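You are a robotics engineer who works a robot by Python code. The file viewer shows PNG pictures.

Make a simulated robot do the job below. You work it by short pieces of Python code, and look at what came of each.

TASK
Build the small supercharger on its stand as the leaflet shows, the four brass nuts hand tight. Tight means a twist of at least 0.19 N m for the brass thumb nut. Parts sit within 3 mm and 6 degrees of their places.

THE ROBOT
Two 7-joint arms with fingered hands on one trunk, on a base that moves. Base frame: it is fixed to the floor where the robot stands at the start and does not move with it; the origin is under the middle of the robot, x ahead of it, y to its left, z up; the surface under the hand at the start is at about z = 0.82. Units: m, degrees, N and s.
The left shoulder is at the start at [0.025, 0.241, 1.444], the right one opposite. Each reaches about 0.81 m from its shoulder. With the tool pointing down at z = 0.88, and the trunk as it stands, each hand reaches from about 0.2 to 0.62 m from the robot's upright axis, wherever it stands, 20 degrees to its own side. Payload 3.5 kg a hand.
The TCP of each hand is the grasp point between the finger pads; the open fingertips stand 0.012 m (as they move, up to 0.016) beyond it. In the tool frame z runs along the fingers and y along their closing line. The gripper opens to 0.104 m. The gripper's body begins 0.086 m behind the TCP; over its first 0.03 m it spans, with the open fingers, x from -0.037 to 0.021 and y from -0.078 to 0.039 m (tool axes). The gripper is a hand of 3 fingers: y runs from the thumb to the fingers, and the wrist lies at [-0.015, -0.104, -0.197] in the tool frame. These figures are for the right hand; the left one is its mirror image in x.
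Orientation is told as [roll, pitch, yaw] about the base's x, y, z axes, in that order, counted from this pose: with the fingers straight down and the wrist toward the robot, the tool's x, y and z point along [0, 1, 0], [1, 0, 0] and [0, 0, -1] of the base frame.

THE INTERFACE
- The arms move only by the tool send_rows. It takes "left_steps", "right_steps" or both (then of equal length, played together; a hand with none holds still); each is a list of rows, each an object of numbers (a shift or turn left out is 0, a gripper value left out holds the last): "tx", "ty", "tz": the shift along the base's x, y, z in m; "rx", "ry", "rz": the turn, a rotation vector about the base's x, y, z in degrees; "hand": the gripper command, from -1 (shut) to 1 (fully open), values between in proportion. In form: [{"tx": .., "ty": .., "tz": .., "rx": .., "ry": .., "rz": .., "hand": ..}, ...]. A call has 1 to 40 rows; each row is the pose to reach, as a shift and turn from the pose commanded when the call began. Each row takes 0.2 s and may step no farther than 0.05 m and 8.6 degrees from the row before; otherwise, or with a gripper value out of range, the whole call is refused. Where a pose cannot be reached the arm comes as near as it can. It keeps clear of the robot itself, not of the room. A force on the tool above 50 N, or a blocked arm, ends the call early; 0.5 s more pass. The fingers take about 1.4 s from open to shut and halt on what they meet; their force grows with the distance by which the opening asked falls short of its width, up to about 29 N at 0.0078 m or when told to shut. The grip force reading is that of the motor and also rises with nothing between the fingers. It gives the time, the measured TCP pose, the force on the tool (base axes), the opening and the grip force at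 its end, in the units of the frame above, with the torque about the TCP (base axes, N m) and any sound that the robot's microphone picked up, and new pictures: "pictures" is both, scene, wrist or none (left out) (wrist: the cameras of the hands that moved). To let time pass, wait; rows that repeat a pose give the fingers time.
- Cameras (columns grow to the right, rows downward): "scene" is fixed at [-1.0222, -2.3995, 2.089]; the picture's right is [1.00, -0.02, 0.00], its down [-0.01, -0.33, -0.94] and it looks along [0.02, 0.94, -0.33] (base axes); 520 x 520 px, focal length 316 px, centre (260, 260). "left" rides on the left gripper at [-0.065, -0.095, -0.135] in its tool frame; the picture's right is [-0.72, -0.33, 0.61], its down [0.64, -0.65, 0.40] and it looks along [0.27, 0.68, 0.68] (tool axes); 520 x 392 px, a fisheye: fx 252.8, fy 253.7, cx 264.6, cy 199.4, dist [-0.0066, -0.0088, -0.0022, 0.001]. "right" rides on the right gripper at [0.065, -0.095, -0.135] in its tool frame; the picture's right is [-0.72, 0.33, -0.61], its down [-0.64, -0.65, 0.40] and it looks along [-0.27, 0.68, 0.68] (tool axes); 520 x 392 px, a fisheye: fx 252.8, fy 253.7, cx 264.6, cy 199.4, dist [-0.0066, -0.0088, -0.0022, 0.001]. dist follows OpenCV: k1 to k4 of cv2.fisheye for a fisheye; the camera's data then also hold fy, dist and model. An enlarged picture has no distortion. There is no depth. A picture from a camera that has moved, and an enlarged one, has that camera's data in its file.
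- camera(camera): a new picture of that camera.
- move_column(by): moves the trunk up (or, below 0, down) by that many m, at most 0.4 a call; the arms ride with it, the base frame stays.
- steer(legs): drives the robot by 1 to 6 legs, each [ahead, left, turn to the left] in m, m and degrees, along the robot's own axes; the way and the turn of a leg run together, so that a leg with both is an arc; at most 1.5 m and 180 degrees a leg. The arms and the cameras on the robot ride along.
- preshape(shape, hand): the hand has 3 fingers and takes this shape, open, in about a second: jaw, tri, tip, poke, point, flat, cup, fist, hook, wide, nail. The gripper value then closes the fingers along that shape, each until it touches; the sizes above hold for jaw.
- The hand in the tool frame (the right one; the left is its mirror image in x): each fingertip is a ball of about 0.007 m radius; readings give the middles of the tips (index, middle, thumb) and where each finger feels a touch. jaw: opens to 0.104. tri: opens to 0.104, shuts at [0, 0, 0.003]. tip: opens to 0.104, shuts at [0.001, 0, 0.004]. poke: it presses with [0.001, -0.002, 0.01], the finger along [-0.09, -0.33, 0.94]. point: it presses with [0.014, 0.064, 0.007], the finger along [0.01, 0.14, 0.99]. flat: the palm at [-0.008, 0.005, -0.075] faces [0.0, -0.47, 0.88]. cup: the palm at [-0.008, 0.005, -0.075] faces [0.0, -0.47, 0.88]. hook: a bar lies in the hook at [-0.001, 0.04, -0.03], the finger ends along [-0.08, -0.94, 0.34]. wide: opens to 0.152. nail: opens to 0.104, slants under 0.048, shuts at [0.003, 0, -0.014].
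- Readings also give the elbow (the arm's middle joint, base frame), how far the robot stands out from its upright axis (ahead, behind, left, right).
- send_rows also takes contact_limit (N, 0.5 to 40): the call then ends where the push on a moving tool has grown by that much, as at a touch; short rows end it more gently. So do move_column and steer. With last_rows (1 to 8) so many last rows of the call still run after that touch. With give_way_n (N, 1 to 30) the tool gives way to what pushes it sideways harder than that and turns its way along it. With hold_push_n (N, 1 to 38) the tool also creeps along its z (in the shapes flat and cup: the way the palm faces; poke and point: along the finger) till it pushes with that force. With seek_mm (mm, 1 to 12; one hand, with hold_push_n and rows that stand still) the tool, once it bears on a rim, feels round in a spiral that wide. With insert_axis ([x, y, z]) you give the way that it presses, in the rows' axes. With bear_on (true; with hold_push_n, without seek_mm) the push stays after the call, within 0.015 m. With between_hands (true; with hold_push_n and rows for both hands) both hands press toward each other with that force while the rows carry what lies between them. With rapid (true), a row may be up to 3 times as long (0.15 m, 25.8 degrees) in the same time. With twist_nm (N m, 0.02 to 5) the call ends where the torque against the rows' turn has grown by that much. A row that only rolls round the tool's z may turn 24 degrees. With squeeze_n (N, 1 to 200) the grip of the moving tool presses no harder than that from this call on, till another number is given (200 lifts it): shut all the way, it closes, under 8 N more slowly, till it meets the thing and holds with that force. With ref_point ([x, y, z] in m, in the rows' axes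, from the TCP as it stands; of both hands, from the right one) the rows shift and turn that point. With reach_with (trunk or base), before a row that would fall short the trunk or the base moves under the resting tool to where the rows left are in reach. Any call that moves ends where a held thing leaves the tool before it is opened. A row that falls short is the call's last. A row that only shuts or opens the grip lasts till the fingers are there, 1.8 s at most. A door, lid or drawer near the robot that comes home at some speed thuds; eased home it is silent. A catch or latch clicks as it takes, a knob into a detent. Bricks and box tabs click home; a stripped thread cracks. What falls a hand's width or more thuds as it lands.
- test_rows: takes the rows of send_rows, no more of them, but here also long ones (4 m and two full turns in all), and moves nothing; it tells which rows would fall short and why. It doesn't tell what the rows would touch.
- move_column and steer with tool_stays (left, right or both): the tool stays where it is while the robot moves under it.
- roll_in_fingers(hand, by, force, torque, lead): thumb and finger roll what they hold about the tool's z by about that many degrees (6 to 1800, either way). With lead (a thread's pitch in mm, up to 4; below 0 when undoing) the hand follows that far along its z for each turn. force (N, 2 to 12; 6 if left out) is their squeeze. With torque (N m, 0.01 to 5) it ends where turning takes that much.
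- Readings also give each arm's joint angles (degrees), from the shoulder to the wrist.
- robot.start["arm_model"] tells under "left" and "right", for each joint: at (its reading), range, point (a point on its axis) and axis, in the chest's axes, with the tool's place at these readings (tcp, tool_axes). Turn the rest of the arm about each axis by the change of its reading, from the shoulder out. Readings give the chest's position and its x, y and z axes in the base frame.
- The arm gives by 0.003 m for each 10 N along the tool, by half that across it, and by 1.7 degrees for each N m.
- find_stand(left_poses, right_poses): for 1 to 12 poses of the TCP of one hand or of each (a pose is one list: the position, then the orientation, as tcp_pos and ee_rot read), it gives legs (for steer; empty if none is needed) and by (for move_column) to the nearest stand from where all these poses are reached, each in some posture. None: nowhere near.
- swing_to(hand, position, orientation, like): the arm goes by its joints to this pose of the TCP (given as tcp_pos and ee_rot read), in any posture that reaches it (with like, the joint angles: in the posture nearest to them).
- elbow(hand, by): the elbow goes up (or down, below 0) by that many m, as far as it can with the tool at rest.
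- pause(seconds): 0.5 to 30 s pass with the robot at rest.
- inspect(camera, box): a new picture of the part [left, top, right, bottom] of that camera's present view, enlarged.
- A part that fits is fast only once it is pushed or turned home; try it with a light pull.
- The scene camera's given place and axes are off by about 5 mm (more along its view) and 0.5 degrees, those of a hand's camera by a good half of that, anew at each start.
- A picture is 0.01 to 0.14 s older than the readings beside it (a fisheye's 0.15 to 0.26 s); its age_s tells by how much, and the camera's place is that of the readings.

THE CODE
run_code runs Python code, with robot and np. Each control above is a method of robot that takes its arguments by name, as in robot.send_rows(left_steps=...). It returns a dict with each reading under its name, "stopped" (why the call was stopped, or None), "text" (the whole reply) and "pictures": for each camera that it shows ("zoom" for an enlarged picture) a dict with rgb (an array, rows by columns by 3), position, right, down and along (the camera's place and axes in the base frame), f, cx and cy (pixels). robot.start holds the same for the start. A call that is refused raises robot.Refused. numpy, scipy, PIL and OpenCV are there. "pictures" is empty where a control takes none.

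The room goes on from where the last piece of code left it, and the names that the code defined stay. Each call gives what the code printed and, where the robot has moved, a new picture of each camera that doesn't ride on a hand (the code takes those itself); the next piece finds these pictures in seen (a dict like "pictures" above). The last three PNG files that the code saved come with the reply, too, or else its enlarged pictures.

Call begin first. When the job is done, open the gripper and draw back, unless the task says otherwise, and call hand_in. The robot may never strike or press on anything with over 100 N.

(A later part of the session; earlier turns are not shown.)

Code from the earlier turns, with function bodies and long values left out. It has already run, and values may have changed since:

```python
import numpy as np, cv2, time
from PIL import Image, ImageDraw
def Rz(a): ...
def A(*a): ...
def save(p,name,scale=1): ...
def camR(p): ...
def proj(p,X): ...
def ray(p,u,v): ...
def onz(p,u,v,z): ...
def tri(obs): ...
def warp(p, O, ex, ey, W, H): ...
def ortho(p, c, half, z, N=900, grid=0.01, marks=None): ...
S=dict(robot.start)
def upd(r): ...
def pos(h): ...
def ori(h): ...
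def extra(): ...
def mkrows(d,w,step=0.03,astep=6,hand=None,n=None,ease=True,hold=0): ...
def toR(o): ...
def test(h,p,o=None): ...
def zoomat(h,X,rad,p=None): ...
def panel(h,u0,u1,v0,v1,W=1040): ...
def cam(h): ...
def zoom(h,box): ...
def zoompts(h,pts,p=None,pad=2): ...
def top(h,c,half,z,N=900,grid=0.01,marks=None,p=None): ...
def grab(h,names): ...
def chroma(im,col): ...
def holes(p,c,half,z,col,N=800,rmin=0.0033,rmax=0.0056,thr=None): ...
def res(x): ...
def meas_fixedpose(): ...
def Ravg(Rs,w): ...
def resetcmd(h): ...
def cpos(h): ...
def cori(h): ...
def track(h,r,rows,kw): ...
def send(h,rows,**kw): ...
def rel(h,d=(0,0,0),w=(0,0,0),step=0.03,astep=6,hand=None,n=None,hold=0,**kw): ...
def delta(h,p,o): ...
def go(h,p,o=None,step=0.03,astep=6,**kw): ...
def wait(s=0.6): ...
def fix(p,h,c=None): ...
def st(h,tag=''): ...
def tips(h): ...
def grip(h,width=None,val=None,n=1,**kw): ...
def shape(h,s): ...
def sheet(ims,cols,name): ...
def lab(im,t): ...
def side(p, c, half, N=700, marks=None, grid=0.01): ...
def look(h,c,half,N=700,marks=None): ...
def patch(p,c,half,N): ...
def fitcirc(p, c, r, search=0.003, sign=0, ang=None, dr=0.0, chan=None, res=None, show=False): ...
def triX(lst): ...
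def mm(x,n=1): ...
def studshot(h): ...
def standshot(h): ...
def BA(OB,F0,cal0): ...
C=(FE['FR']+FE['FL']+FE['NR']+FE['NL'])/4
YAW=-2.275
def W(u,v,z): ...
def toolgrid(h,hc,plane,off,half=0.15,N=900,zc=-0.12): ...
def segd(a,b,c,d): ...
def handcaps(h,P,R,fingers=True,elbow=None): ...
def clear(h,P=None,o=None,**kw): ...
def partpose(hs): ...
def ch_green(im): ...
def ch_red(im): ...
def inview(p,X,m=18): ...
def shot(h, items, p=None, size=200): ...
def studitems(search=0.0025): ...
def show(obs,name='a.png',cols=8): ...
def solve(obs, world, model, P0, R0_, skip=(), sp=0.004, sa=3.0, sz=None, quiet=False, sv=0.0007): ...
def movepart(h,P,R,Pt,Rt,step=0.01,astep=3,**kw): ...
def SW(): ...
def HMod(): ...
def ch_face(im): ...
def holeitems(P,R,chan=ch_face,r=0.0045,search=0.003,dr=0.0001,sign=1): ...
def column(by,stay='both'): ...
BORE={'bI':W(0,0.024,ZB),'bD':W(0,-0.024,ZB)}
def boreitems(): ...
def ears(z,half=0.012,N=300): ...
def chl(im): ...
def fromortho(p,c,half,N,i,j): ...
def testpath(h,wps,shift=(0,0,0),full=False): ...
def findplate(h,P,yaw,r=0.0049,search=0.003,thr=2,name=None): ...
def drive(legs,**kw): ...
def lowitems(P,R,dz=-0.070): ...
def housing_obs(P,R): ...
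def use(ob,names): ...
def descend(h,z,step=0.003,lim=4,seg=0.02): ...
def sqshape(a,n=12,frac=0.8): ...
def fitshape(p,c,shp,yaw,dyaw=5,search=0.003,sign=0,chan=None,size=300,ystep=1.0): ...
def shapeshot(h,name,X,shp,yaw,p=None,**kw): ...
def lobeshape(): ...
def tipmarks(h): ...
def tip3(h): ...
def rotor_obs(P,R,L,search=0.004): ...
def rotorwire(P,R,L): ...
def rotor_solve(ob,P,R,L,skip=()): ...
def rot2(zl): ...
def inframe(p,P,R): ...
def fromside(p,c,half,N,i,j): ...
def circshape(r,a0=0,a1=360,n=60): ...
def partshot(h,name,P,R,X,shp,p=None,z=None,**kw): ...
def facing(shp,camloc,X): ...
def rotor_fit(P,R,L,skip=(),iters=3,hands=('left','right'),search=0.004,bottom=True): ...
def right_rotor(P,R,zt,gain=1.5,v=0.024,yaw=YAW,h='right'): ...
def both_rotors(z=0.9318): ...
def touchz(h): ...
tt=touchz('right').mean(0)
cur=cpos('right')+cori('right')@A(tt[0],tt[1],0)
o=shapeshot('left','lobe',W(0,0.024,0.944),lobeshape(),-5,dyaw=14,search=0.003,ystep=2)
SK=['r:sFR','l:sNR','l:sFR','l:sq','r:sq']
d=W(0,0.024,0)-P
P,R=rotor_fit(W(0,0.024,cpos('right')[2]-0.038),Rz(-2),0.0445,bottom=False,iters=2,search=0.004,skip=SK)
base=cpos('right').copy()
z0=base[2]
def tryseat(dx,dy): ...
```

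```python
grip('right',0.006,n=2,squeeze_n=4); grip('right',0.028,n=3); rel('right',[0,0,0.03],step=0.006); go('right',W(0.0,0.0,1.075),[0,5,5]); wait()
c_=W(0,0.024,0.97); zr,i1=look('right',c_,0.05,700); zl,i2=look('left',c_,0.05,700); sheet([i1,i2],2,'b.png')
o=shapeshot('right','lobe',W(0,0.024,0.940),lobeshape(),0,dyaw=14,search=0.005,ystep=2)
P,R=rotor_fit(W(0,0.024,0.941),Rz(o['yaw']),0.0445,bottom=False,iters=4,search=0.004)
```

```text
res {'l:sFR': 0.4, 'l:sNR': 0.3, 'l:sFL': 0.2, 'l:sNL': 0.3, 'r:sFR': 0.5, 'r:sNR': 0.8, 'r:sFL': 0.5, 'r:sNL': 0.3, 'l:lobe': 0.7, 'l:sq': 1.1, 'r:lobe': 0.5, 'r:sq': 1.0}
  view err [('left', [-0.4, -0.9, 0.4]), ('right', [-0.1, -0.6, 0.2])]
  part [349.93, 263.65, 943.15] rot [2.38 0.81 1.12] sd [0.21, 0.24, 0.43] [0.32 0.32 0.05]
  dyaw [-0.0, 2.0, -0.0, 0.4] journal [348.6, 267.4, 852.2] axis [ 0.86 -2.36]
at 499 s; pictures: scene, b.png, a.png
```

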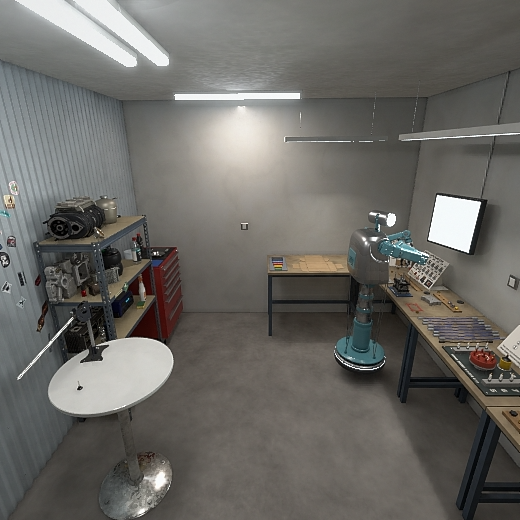

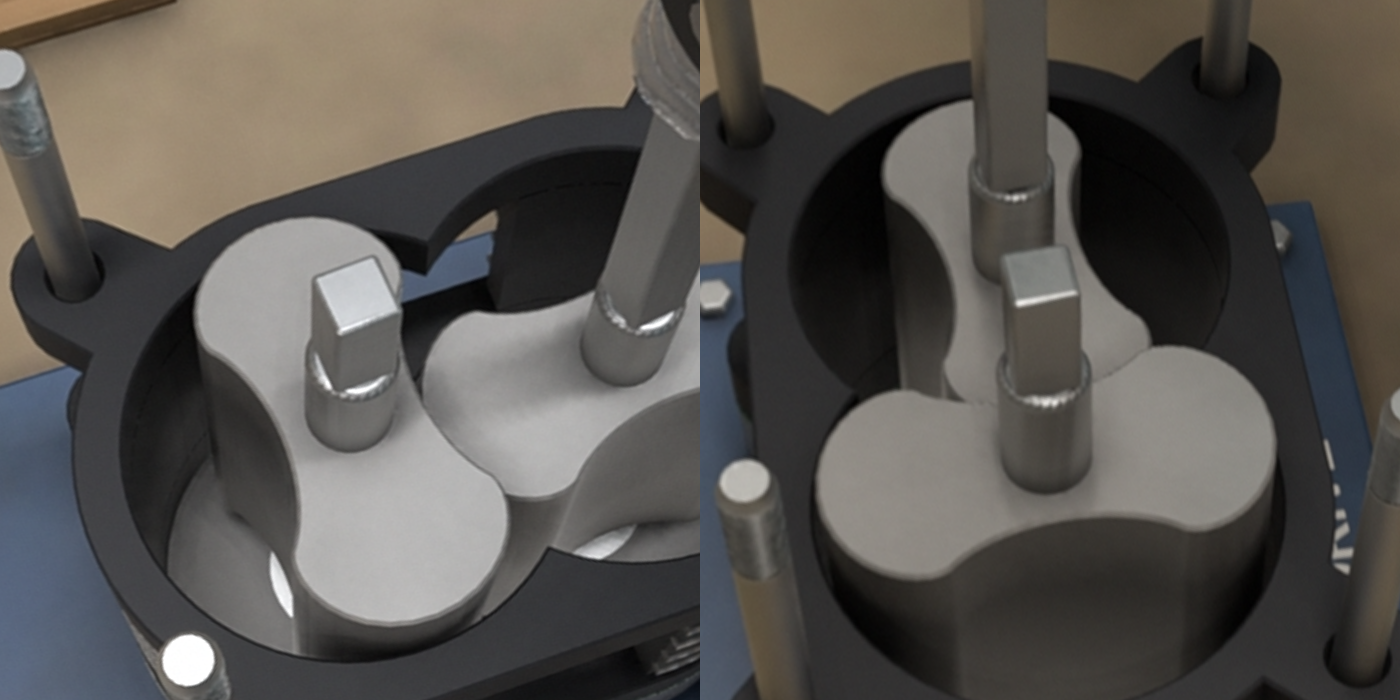

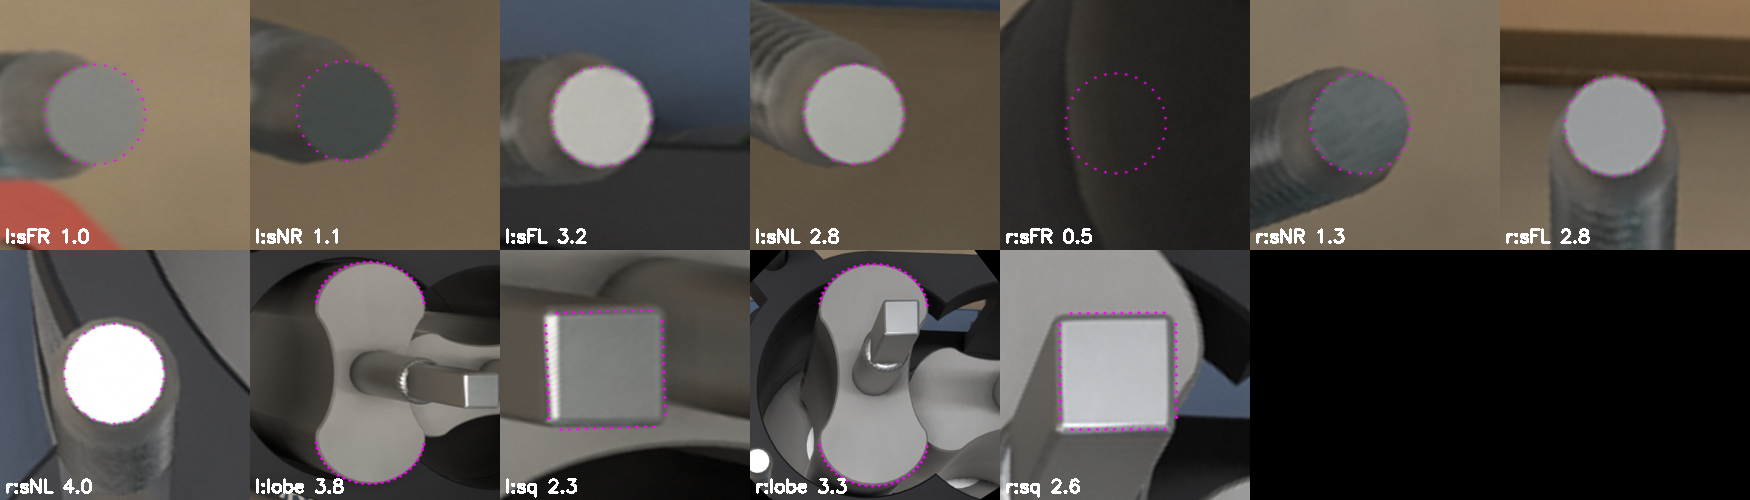

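```python
T1=P+R@A(0,0,0.031); yI=0.5
go('right',[T1[0],T1[1]-0.0008,1.012],[0,0,yI],step=0.012); go('right',[T1[0],T1[1]-0.0008,T1[2]+0.003],step=0.004,contact_limit=3); wait(); st('right')
grip('right',0.016,n=2,squeeze_n=200); grip('right',val=-1,squeeze_n=200); wait(0.5); st('right'); extra()
rel('right',[0,0,0.005],step=0.0025); st('right')
Pn=P+A(0,0,0.0035); Pt=W(0,0.024,Pn[2]); Rt=Rz(-1.5)
movepart('right',Pn,R,Pt,Rt,step=0.002,astep=1.5); st('right')
rel('right',[0,0,-0.018],step=0.0015,contact_limit=6.5); st('right'); extra()
c_=W(0,0.024,0.96); zr,i1=look('right',c_,0.05,700); zl,i2=look('left',c_,0.05,700); sheet([i1,i2],2,'b.png')
```

```text
right t=503.5 p [351.3, 260.5, 976.7] cmd [350.6, 261.4, 977.1] rpy [0.0, 0.1, 0.7] F [-0.5, 0.3, -0.3] M [0.01, -0.01, 0.02] w 0.0254 gf 0.0 
 right t=506.3 p [351.9, 261.5, 977.9] cmd [350.6, 261.4, 977.1] rpy [0.1, 0.1, 0.7] F [-0.4, 0.7, 0.8] M [0.01, -0.04, -0.03] w 0.004 gf 28.8 
   > right_touch: [[0.0014, 0.0063, 0.0039], -, [0.0001, -0.0037, 0.0032]]
 right t=507.2 p [350.5, 261.4, 982.0] cmd [350.6, 261.4, 982.1] rpy [0.1, 0.1, 0.7] F [-0.3, 0.5, -5.8] M [0.0, -0.01, -0.03] w 0.0041 gf 29.0 
 right t=508.4 p [350.7, 262.8, 984.5] cmd [350.1, 263.0, 982.5] rpy [-2.5, -0.7, -2.1] F [0.4, 0.2, 0.1] M [0.0, -0.02, -0.01] w 0.0041 gf 28.8 
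 right t=509.6 p [350.0, 262.5, 983.3] cmd [350.0, 262.5, 983.3] rpy [-2.5, -0.7, -2.1] F [0.5, -0.5, 1.4] M [0.04, -0.02, -0.02] w 0.0041 gf 29.0 STOP:stopped in row 4 (right hand): the force on the tool changed by as much as was asked; the commanded pose now lies on the row's line, as far along as the tool got
   > right_touch: [[0.0013, 0.0047, 0.0027], -, [-0.0015, -0.0037, 0.0001]]
   > right joints allow a turn about the tool's z of: [50.0, -180.0]
   > stopped in row 4 (right hand): the force on the tool changed by as much as was asked; the commanded pose now lies on the row's line, as far along as the tool got
at 510 s; pictures: scene, b.png
```

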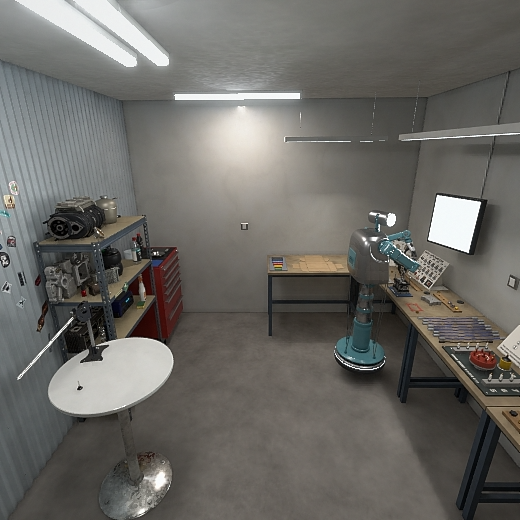

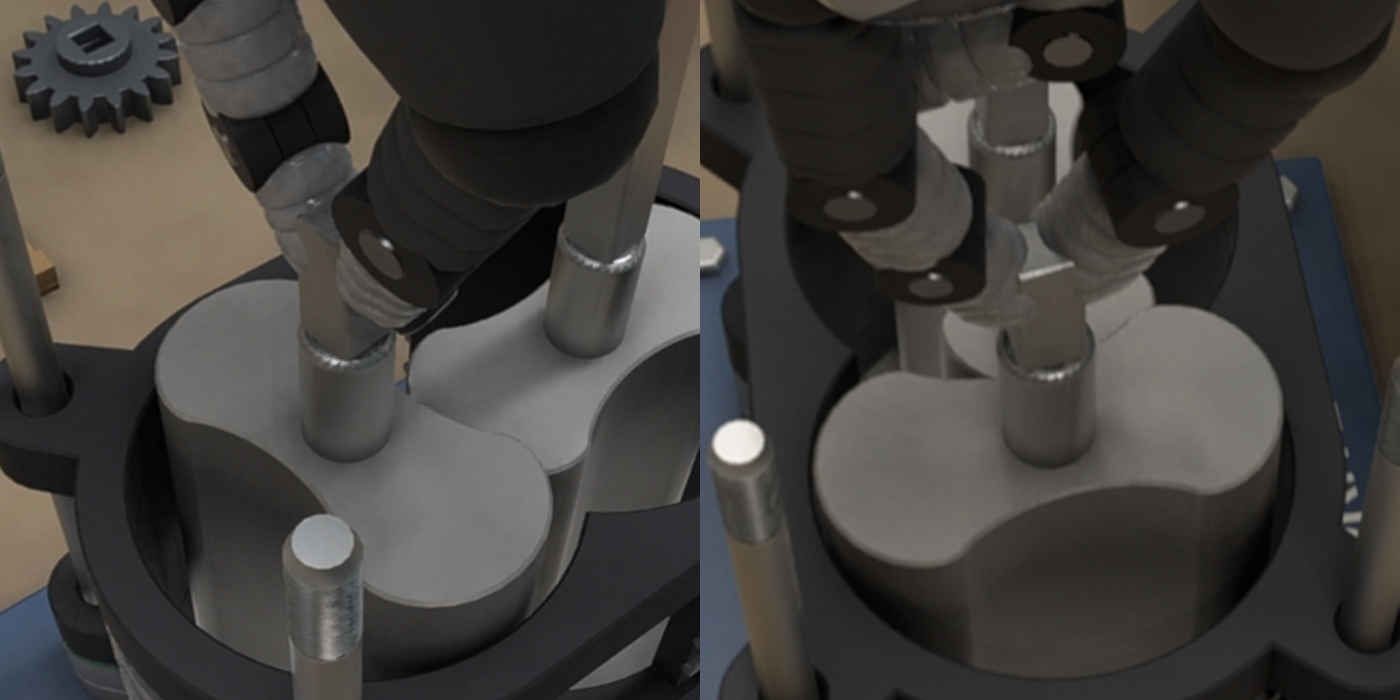

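```python
grip('right',0.006,n=2,squeeze_n=4); grip('right',0.028,n=3); rel('right',[0,0,0.03],step=0.006); go('right',W(0.02,-0.005,1.075),[0,10,5]); wait()
def both_rotors(zI=0.9428,show_=True):
    out={}; ims=[]
    for nm,v,L,y0,z in (('D',-0.024,0.096,88,0.9318),('I',0.024,0.0445,-2,zI)):
        o=shapeshot('right','lobe',W(0,v,z),lobeshape(),y0,dyaw=24,search=0.003,ystep=2)
        P,R=rotor_fit(o['Y'],Rz(o['yaw']),L,bottom=False,iters=3,search=0.003); out[nm]=(P,R); ims.append(np.array(Image.open('a.png')))
    sheet(ims,1,'a.png'); return out
rr=both_rotors()
save(top('right',C,0.07,0.9317,900,marks=[list(BORE[k][:2])+[0.037] for k in BORE])[1],'b.png')
```

```text
res {'l:sFR': 0.4, 'l:sNR': 0.4, 'l:sFL': 0.3, 'l:sNL': 0.3, 'r:sFR': 3.3, 'r:sNR': 1.3, 'r:sFL': 1.1, 'r:sNL': 0.2, 'l:lobe': 0.7, 'l:sq': 0.7, 'r:lobe': 0.5, 'r:sq': 0.6}
  view err [('left', [-0.2, -0.9, 0.4]), ('right', [-0.4, -0.2, -0.1])]
  part [347.8, 216.35, 932.34] rot [-3.00e-02 -2.00e-01  9.44e+01] sd [0.21, 0.3, 0.47] [0.18 0.16 0.05]
  dyaw [3.2, -1.2, 3.0, -0.4] journal [347.8, 216.7, 841.3] axis [-0.01 -0.2 ]
  res {'l:sFR': 0.4, 'l:sNR': 0.1, 'l:sFL': 0.3, 'l:sNL': 0.3, 'r:sFR': 4.8, 'r:sNR': 1.4, 'r:sFL': 1.2, 'r:sNL': 0.2, 'l:lobe': 0.4, 'l:sq': 0.4, 'r:lobe': 0.3, 'r:sq': 0.3}
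  view err [('left', [-0.3, -0.9, 0.4]), ('right', [-0.4, -0.2, -0.1])]
  part [349.19, 264.55, 942.48] rot [2.33 0.98 5.62] sd [0.2, 0.25, 0.47] [0.32 0.3  0.05]
  dyaw [0.2, 1.8, 0.4, 0.8] journal [347.3, 268.1, 851.6] axis [ 1.21 -2.23]
at 514 s; pictures: scene, a.png, b.png
```

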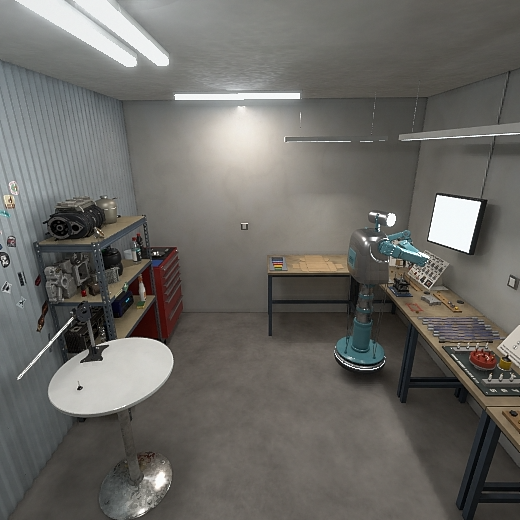

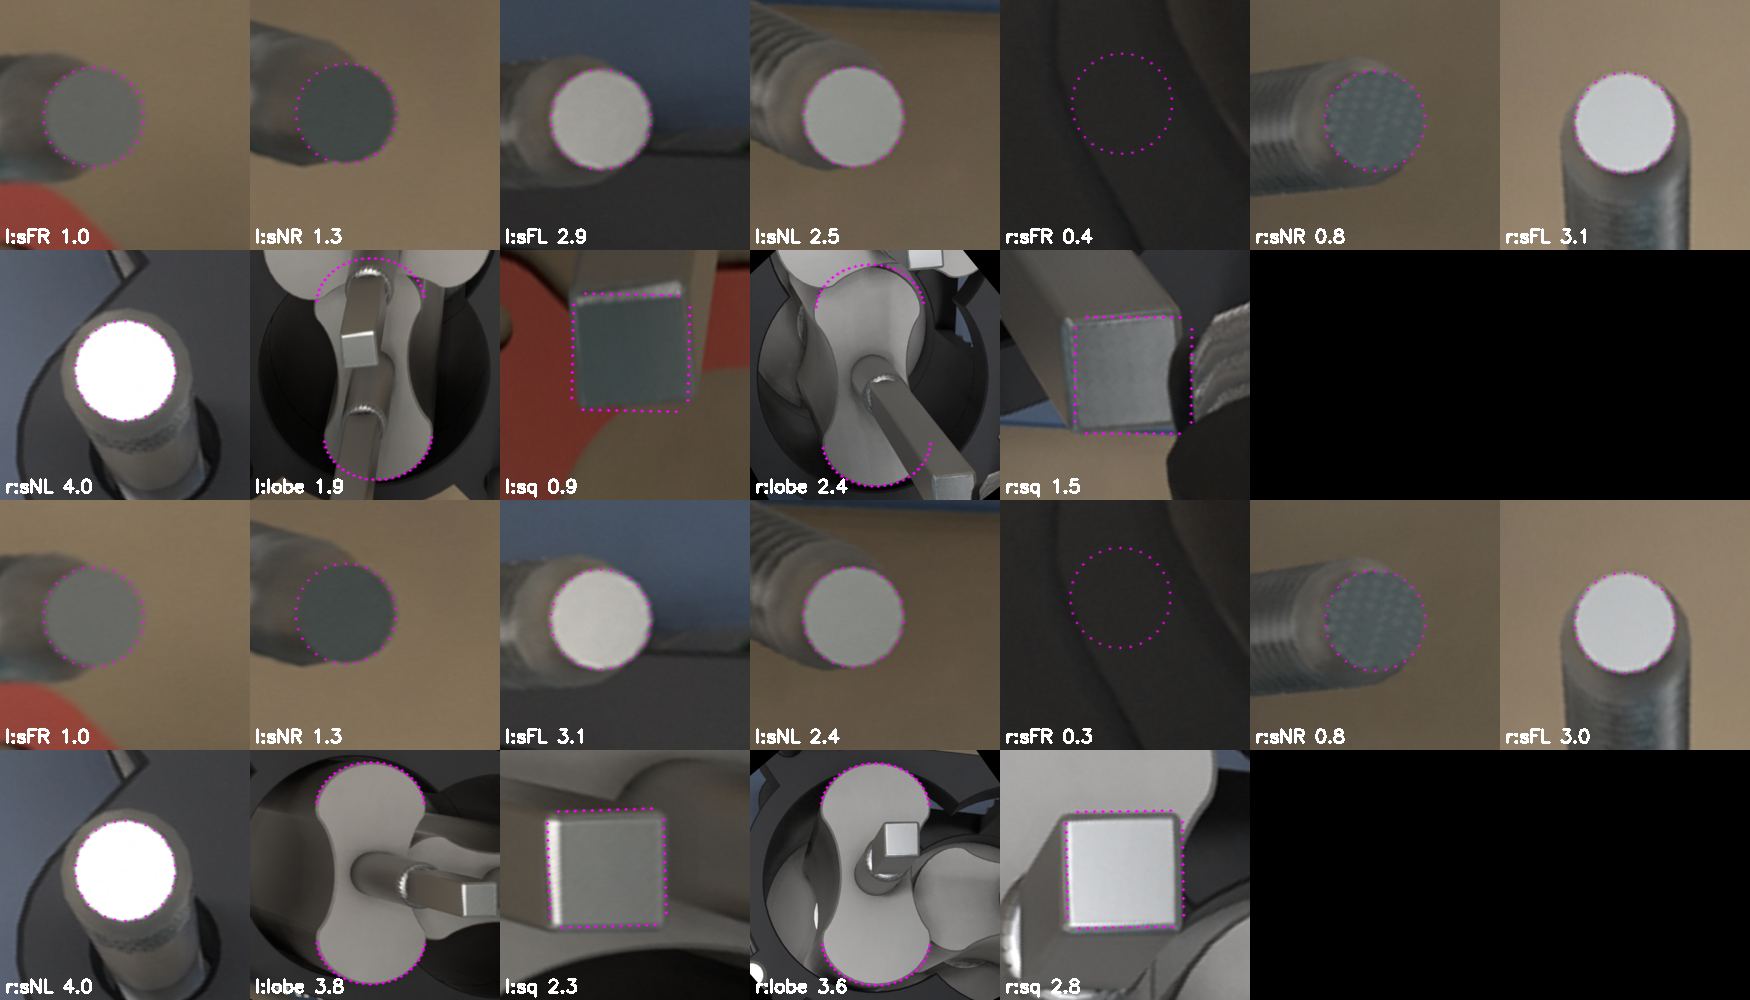

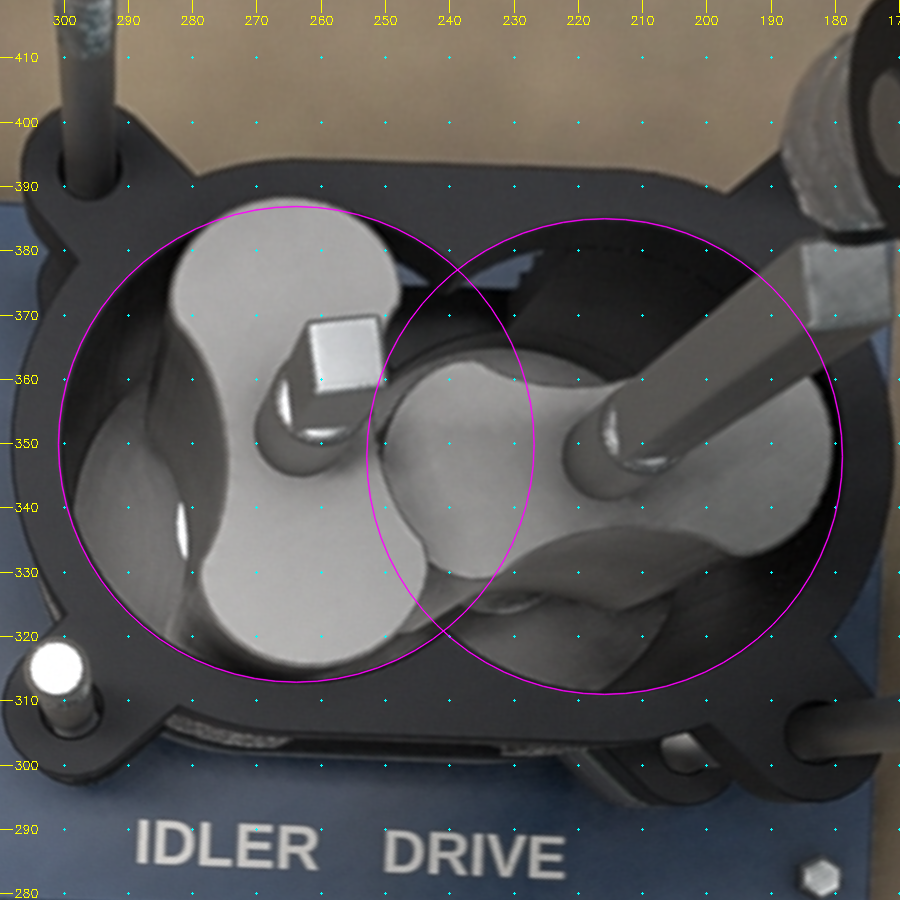

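```python
def turn_shaft(h,X,yaw0,dy,sq=10,approach=0.03):
    go(h,X+A(0,0,approach+0.004),[0,0,yaw0],step=0.012); go(h,X+A(0,0,0.003),step=0.004,contact_limit=3)
    grip(h,0.016,n=2,squeeze_n=sq); grip(h,val=-1,squeeze_n=sq); st(h); print(mm(touchz(h)))
    rel(h,[0,0,0],[0,0,dy],astep=2); wait(0.5); st(h)
PD,RD_=rr['D']; yD=95.5
grip('right',0.028,n=2)
turn_shaft('right',PD+A(0,-0.0008,0.085),yD-90,87.7-yD)
o=shapeshot('right','lobe',W(0,-0.024,0.9318),lobeshape(),88,dyaw=10,search=0.003); print(mm(o['Y']),o['yaw']); ims=[o['vis']]
grip('right',0.006,n=2,squeeze_n=4); grip('right',0.028,n=3); rel('right',[0,0,0.03],step=0.006); go('right',W(0.02,-0.005,1.075),[0,10,5]); wait()
rr=both_rotors()
```

```text
right t=521.3 p [347.2, 214.9, 1019.4] cmd [347.7, 215.5, 1020.3] rpy [-0.1, 0.2, 5.4] F [-0.8, -0.8, -0.8] M [-0.05, 0.0, -0.02] w 0.0044 gf 10.9 
[[1.7, 4.8, 4.1], [0.2, -3.4, 2.8]]
 right t=522.9 p [349.3, 215.6, 1020.2] cmd [348.0, 215.5, 1020.2] rpy [-0.2, 0.1, -2.2] F [0.3, -0.3, -0.1] M [0.01, -0.01, 0.0] w 0.0049 gf 9.7 
[348.6, 216.3, 931.8] 91.0
  res {'l:sFR': 0.3, 'l:sNR': 0.2, 'l:sFL': 0.2, 'l:sNL': 0.1, 'r:sFR': 8.6, 'r:sNR': 2.0, 'r:sFL': 1.3, 'r:sNL': 0.6, 'l:lobe': 0.9, 'l:sq': 0.8, 'r:lobe': 0.7, 'r:sq': 0.6}
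  view err [('left', [-0.4, -0.8, 0.3]), ('right', [-0.3, 0.4, -0.0])]
  part [347.76, 215.72, 931.23] rot [-2.00e-02 -4.00e-02  9.18e+01] sd [0.22, 0.32, 0.49] [0.18 0.15 0.05]
  dyaw [0.4, -0.2, -0.2, -0.8] journal [347.8, 215.8, 840.2] axis [-0.02 -0.04]
  res {'l:sFR': 0.4, 'l:sNR': 0.2, 'l:sFL': 0.2, 'l:sNL': 0.2, 'r:sFR': 7.3, 'r:sNR': 2.0, 'r:sFL': 1.2, 'r:sNL': 0.7, 'l:lobe': 0.0, 'l:sq': 0.5, 'r:lobe': 0.0, 'r:sq': 0.4}
  view err [('left', [-0.3, -0.8, 0.5]), ('right', [-0.4, 0.4, 0.1])]
  part [349.65, 263.65, 942.47] rot [2.96 1.01 5.43] sd [0.2, 0.25, 0.48] [0.32 0.3  0.05]
  dyaw [-0.0, 2.0, 0.2, 0.4] journal [347.6, 268.2, 851.6] axis [ 1.29 -2.85]
at 529 s; pictures: scene, a.png
```

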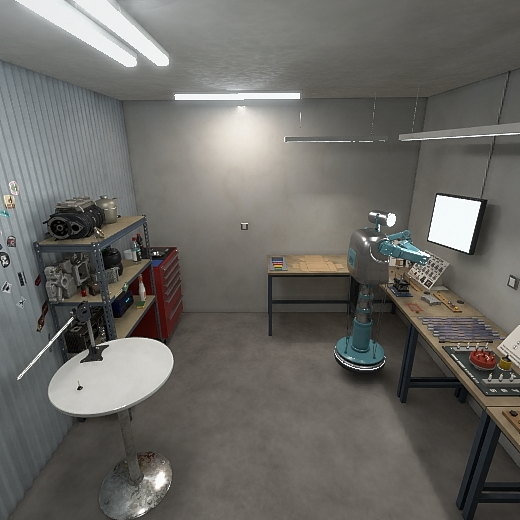

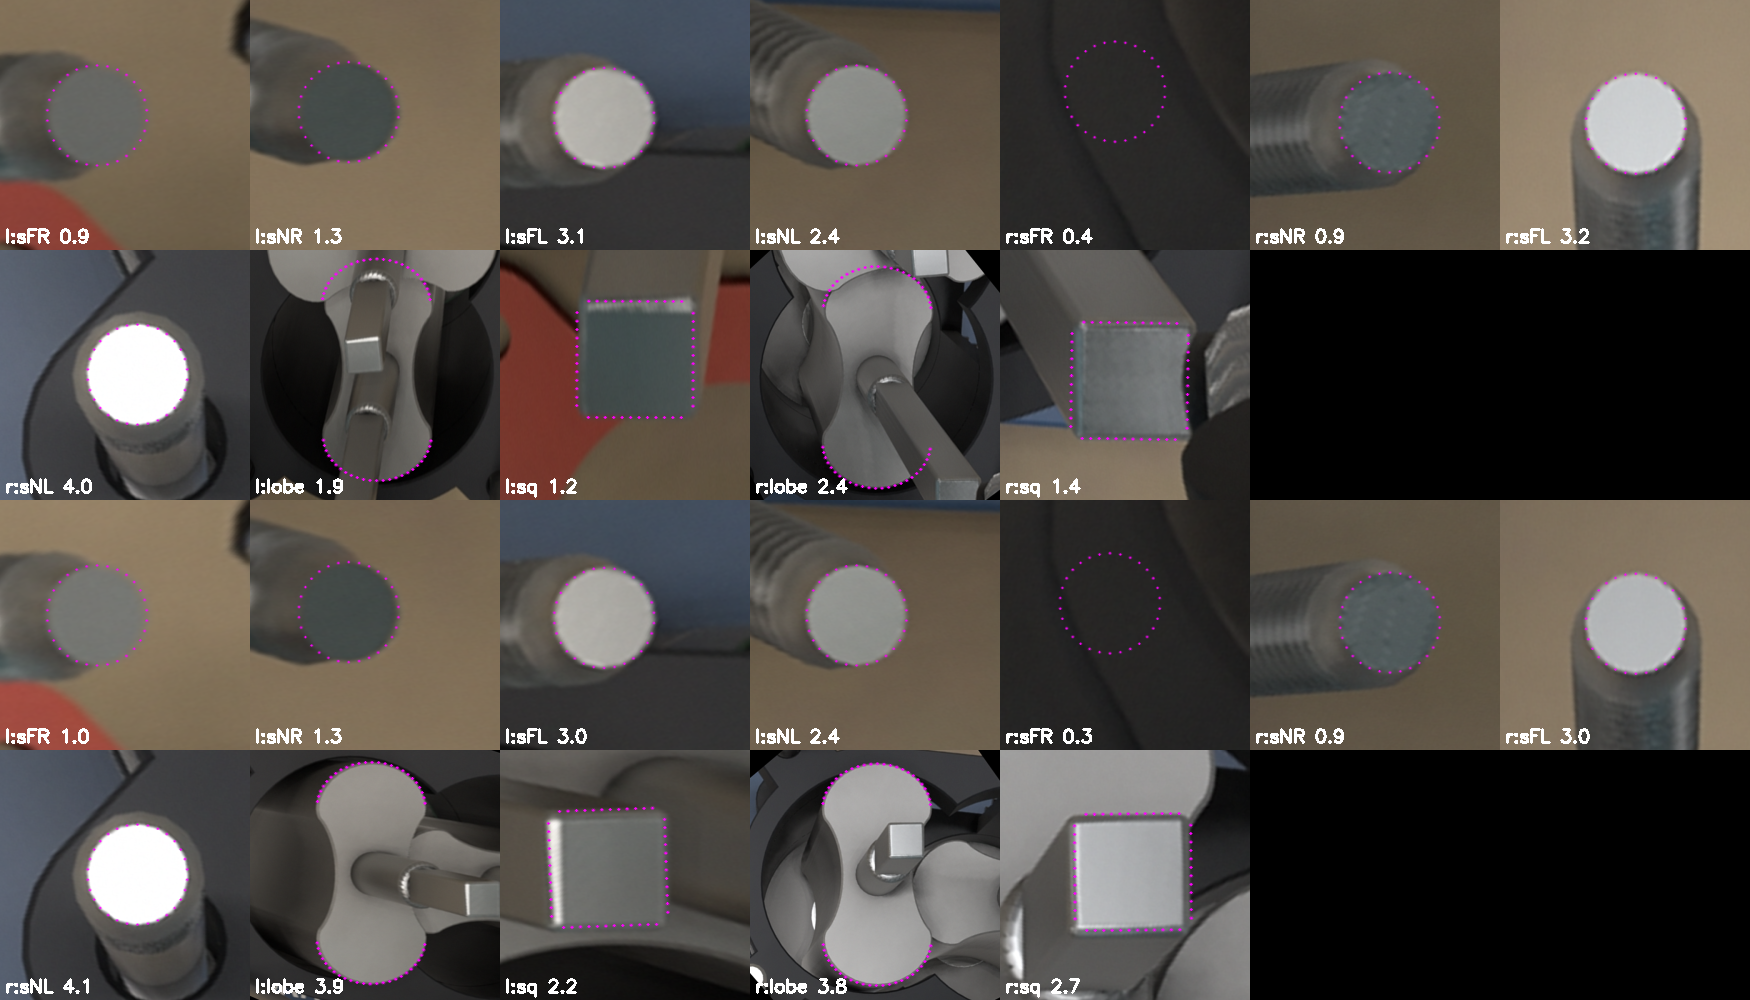

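```python
P,R=rr['I']; T1=P+R@A(0,0,0.030)
turn_shaft('right',T1+A(0,-0.0006,0),5.4,-13,sq=14)
o=shapeshot('left','lobe',W(0,0.024,0.9425),lobeshape(),-5,dyaw=10,search=0.003); print(mm(o['Y']),o['yaw'])
if abs(o['yaw']+5.5)>2.5:
    rel('right',[0,0,0],[0,0,-5.5-o['yaw']],astep=2); wait(0.5)
    o=shapeshot('left','lobe',W(0,0.024,0.9425),lobeshape(),-5,dyaw=10,search=0.003); print(mm(o['Y']),o['yaw'])
grip('right',val=-1,squeeze_n=200); st('right')
tt=touchz('right').mean(0); cur=cpos('right')+cori('right')@A(tt[0],tt[1],0); d=W(0,0.024,0)-cur; d[2]=0; print(mm(d))
rel('right',d+A(0,0,0.005),step=0.0025); st('right')
rel('right',[0,0,0],[-1.5,-0.8,0],astep=1); st('right')
rel('right',[0,0,-0.018],step=0.0015,contact_limit=6.5); st('right'); extra()
c_=W(0,0.024,0.96); zr,i1=look('right',c_,0.05,700); zl,i2=look('left',c_,0.05,700); sheet([i1,i2],2,'b.png')
```

```text
right t=535.3 p [351.2, 261.3, 975.1] cmd [350.5, 261.5, 975.4] rpy [0.1, 0.1, 5.6] F [-0.4, 0.9, 0.5] M [-0.04, -0.02, -0.01] w 0.0066 gf 14.3 
[[2.0, 5.7, 3.8], [1.3, -4.6, 3.3]]
 right t=537.5 p [349.6, 261.3, 976.9] cmd [350.4, 261.5, 975.6] rpy [0.2, -0.1, -7.6] F [0.3, -0.3, 3.7] M [0.0, 0.0, 0.03] w 0.0056 gf 13.8 
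[350.6, 265.0, 942.5] 4.3999999999999995
[350.9, 264.7, 942.5] 1.5999999999999999
 right t=541.0 p [351.1, 261.7, 974.6] cmd [351.1, 261.7, 974.6] rpy [0.3, -0.2, -17.6] F [0.1, 1.1, 0.8] M [-0.03, 0.04, -0.02] w 0.0023 gf 28.9 STOP:stopped in row 1 (right hand): the held thing left the tool; the commanded pose is now the measured one
code92:9: RuntimeWarning: Mean of empty slice.
  tt=touchz('right').mean(0); cur=cpos('right')+cori('right')@A(tt[0],tt[1],0); d=W(0,0.024,0)-cur; d[2]=0; print(mm(d))
numpy/_core/_methods.py:136: RuntimeWarning: invalid value encountered in divide
  ret = um.true_divide(
[nan, nan, 0.0]
Traceback (most recent call last):
  File "code92", line 10, in <module>
    rel('right',d+A(0,0,0.005),step=0.0025); st('right')
    ~~~^^^^^^^^^^^^^^^^^^^^^^^^^^^^^^^^^^^^
ValueError: cannot convert float NaN to integer
at 541 s; pictures: scene, 1703_zoom.png, 1707_zoom.png
```

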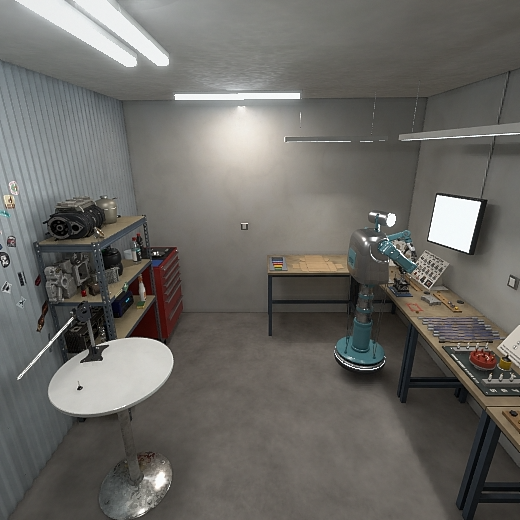

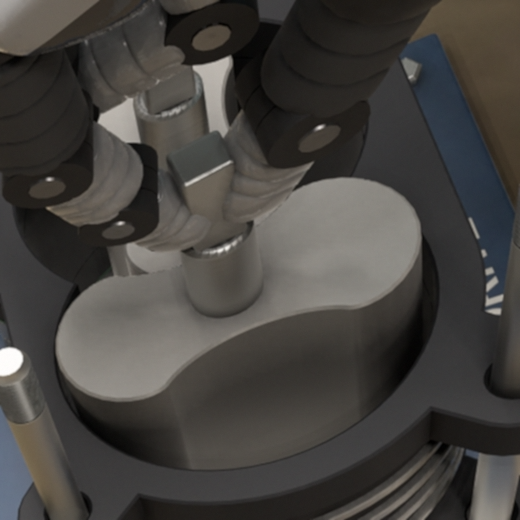

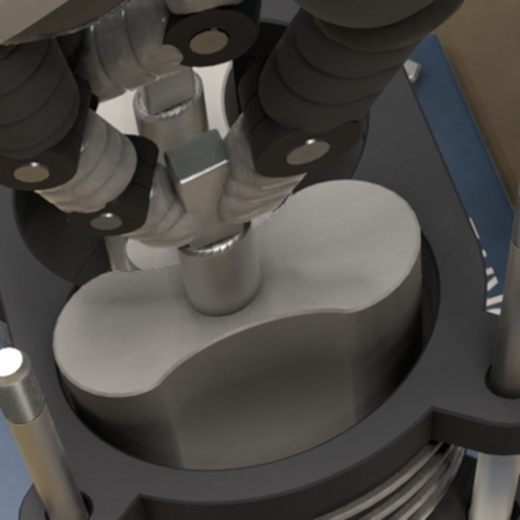

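```python
print(S['text'])
c_=W(0,0.024,0.96); zr,i1=look('right',c_,0.05,700); zl,i2=look('left',c_,0.05,700); sheet([i1,i2],2,'b.png')
grip('right',0.028,n=3); rel('right',[0,0,0.03],step=0.006); go('right',W(0.02,0.0,1.075),[0,10,5]); wait()
rr=both_rotors()
```

```text
time: 541.0
left_tcp_pos: [0.4675, 0.4207, 1.0985]
left_ee_rot: [-0.2, 10.0, -65.0]
left_wrist_force: [0.0, -0.3, -0.6]
left_mean force: [0.1, -0.17, -0.27]
left_moment: [0.01, 0.03, -0.03]
left_width: 0.0972
left_finger_force: 0.1
left_shape: jaw
left_fingertips: [[-0.0063, 0.0536, 0.0044], [0.0124, 0.0572, 0.0044], [0.0002, -0.0573, 0.002]]
left_joint angles: [51.1, 44.3, -34.5, 96.8, 76.6, -91.0, -30.0]
left_elbow: [0.2206, 0.6036, 1.2079]
right_tcp_pos: [0.3511, 0.2617, 0.9746]
right_ee_rot: [0.3, -0.2, -17.6]
right_wrist_force: [0.1, 1.1, 0.8]
right_mean force: [3.14, 0.85, 3.73]
right_moment: [-0.03, 0.04, -0.02]
right_width: 0.0023
right_finger_force: 28.9
right_shape: tip
right_fingertips: [[0.0079, -0.0218, -0.0118], [-0.0087, -0.0013, -0.0595], [-0.0014, 0.0181, -0.0084]]
right_joint angles: [54.8, -8.8, -91.1, 91.8, 17.6, -110.2, 108.8]
right_elbow: [0.2666, -0.0005, 1.1623]
right joints allow a turn about the tool's z of: [40.0, -100.0]
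trunk travel left (down, up): [-0.437, 0.317]
robot x, y, heading: [0.0018, 0.1608, 0.3]
stands out: [0.522, 0.24, 0.517, 0.301]
chest position: [0.0146, 0.1636, 1.343]
chest axes: [[0.999, 0.0042, -0.0441], [-0.0042, 1.0, -0.0001], [0.0441, 0.0002, 0.999]]
stopped in row 1 (right hand): the held thing left the tool; the commanded pose is now the measured one
  res {'l:sFR': 0.2, 'l:sNR': 0.3, 'l:sFL': 0.3, 'l:sNL': 0.0, 'r:sFR': 7.1, 'r:sNR': 2.7, 'r:sFL': 1.4, 'r:sNL': 0.2, 'l:lobe': 1.6, 'l:sq': 0.7, 'r:lobe': 1.3, 'r:sq': 0.6}
  view err [('left', [-0.6, -0.7, 0.5]), ('right', [0.4, -0.3, 1.4])]
  part [348.1, 215.08, 931.23] rot [ 1.00e-02 -2.10e-01  8.98e+01] sd [0.24, 0.33, 0.5] [0.18 0.17 0.05]
  dyaw [0.8, 2.0, -0.6, 1.2] journal [348.1, 215.4, 840.2] axis [ 0.   -0.21]
  res {'l:sFR': 0.3, 'l:sNR': 0.1, 'l:sFL': 0.2, 'l:sNL': 0.2, 'r:sFR': 0.9, 'r:sNR': 0.6, 'r:sFL': 0.8, 'r:sNL': 0.2, 'l:lobe': 1.4, 'l:sq': 1.1, 'r:lobe': 0.9, 'r:sq': 0.7}
  view err [('left', [-0.5, -0.8, 0.3]), ('right', [0.5, -0.4, 0.1])]
  part [349.54, 261.56, 942.62] rot [ 7.35 -0.14 -2.59] sd [0.2, 0.27, 0.49] [0.36 0.31 0.05]
  dyaw [-2.2, 1.2, -1.2, -1.6] journal [350.3, 273.2, 852.4] axis [-0.47 -7.31]
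at 547 s; pictures: scene, b.png, a.png
```

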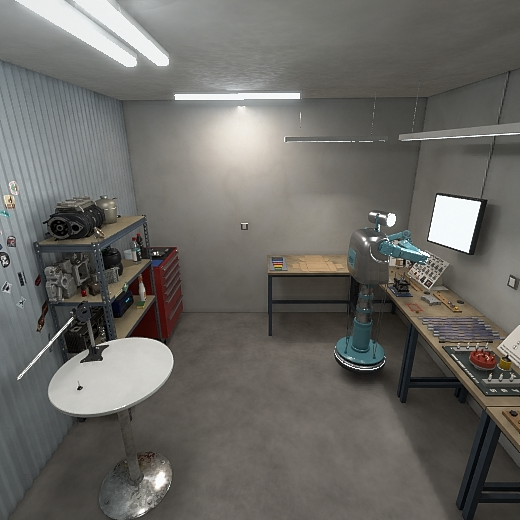

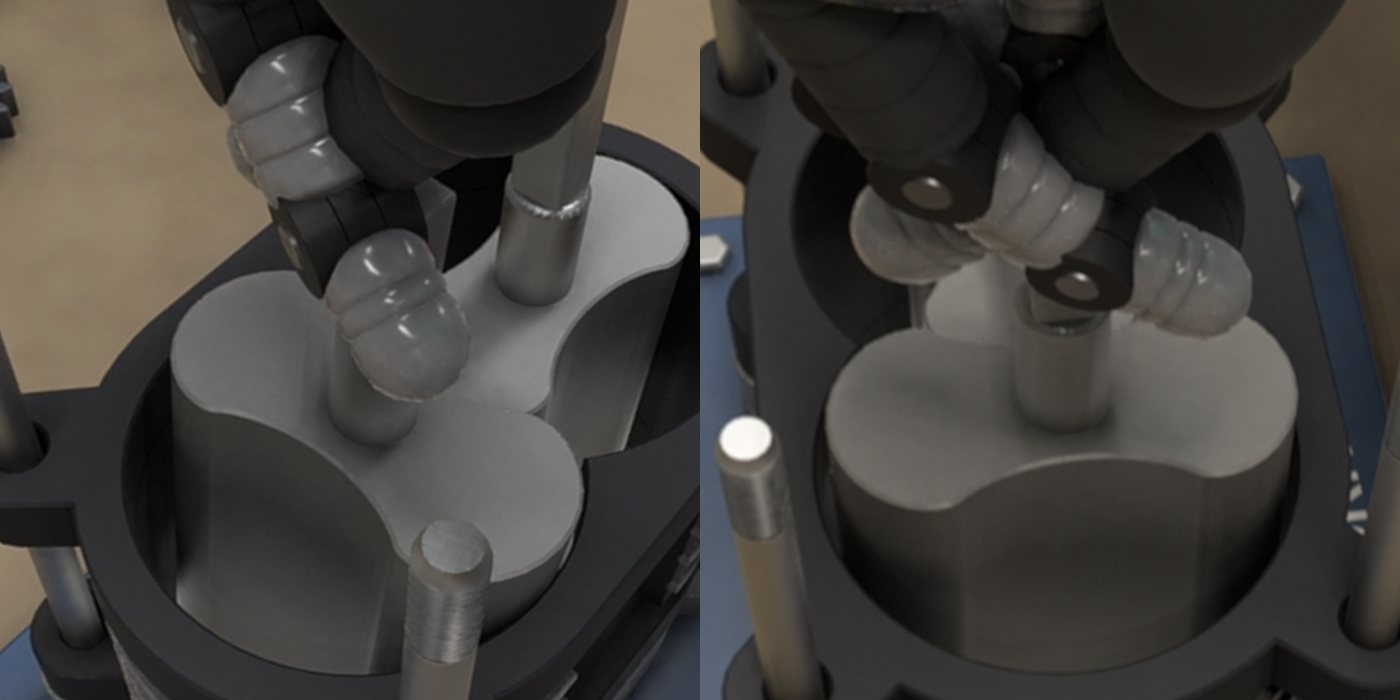

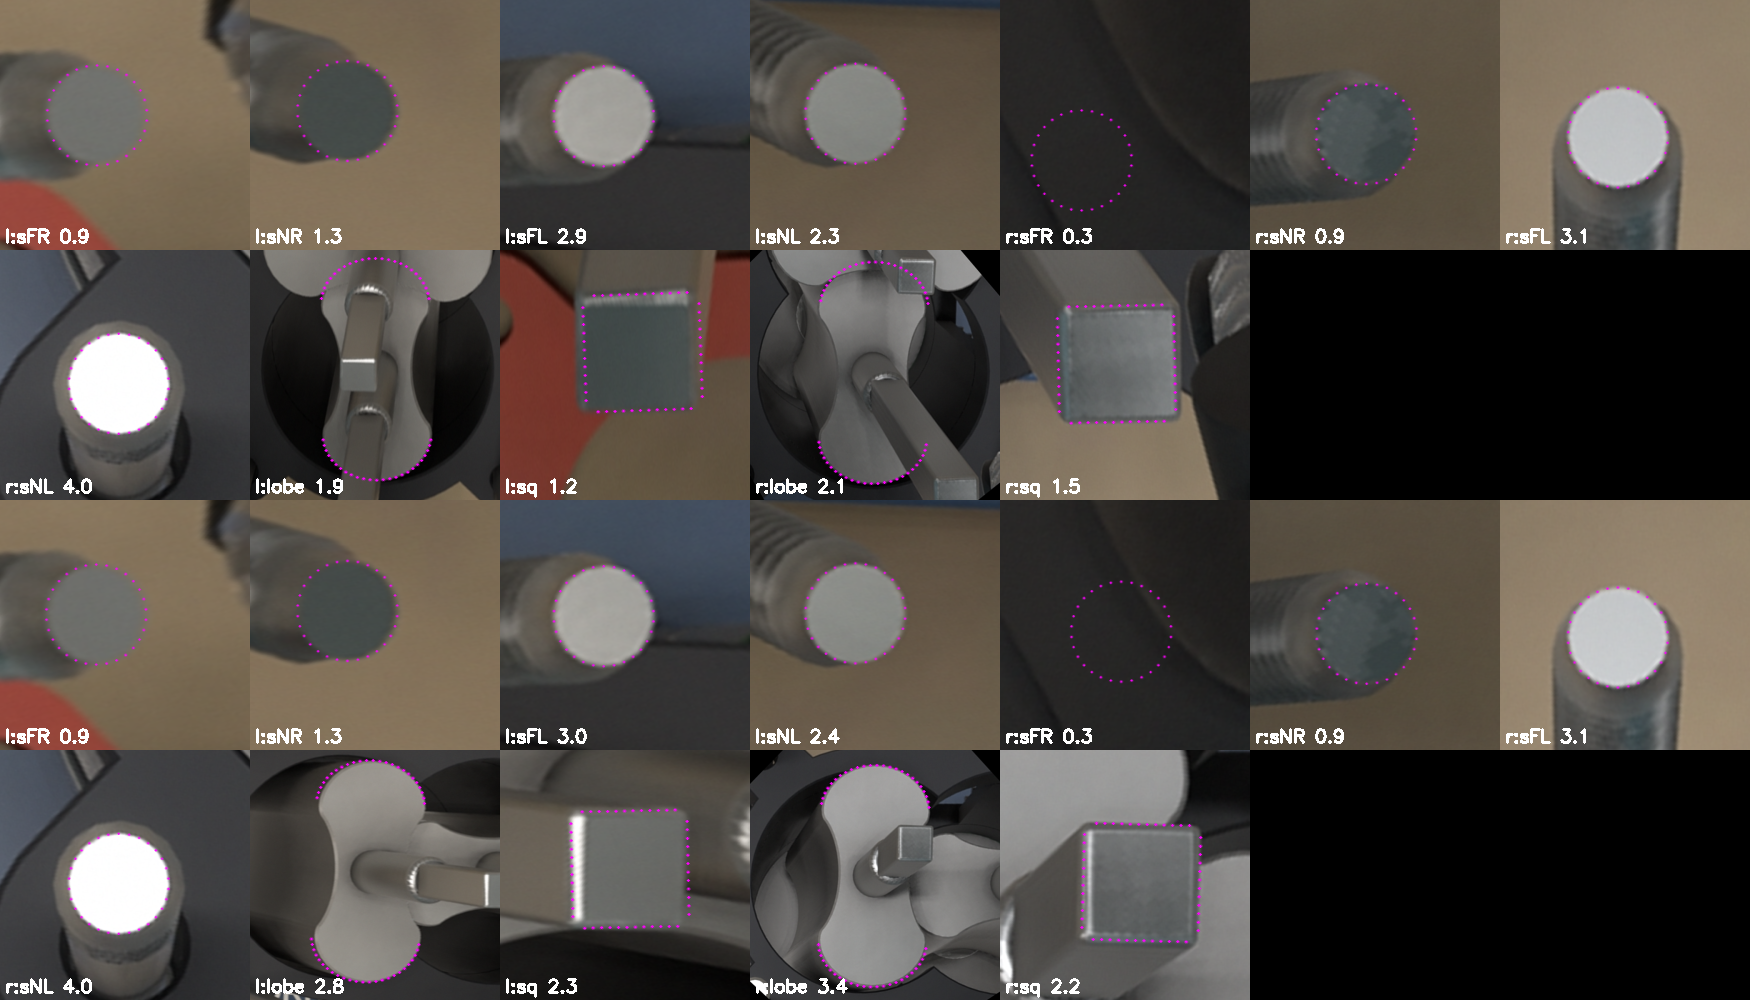

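```python
go('right',W(0.04,-0.06,1.10),[0,5,20]); go('right',[0.44,0.05,1.08],[0,0,60])
shape('left','tip'); grip('left',val=-1,squeeze_n=5); tips('left')
P,R=rr['I']; T1=P+R@A(0,0,0.029)
go('left',[T1[0],0.30,1.08],[0,0,YAW]); go('left',[T1[0],0.2405,1.06],step=0.012); print(clear('left',[T1[0],0.2405,0.975],fingers=False))
go('left',[T1[0],0.2405,0.9755],step=0.004,contact_limit=2.5); wait(); st('left'); extra()
c_=W(0,0.01,0.975); sheet([look('right',c_,0.06,700)[1],look('left',c_,0.05,700)[1]],2,'b.png')
```

```text
tips [[-1.7, 3.1, 3.9], [9.0, -4.6, -48.1], [1.2, -8.3, 2.6]]
[(17, 'palm', 'shaft'), (51, 'palm', 'FL'), (62, 'palm', 'FR')]
 left t=564.5 p [348.0, 240.3, 975.2] cmd [349.1, 240.5, 975.4] rpy [0.1, -0.2, -2.4] F [-0.4, -0.6, -0.1] M [0.01, 0.0, 0.03] w 0.0 gf 5.1
at 565 s; pictures: scene, b.png
```

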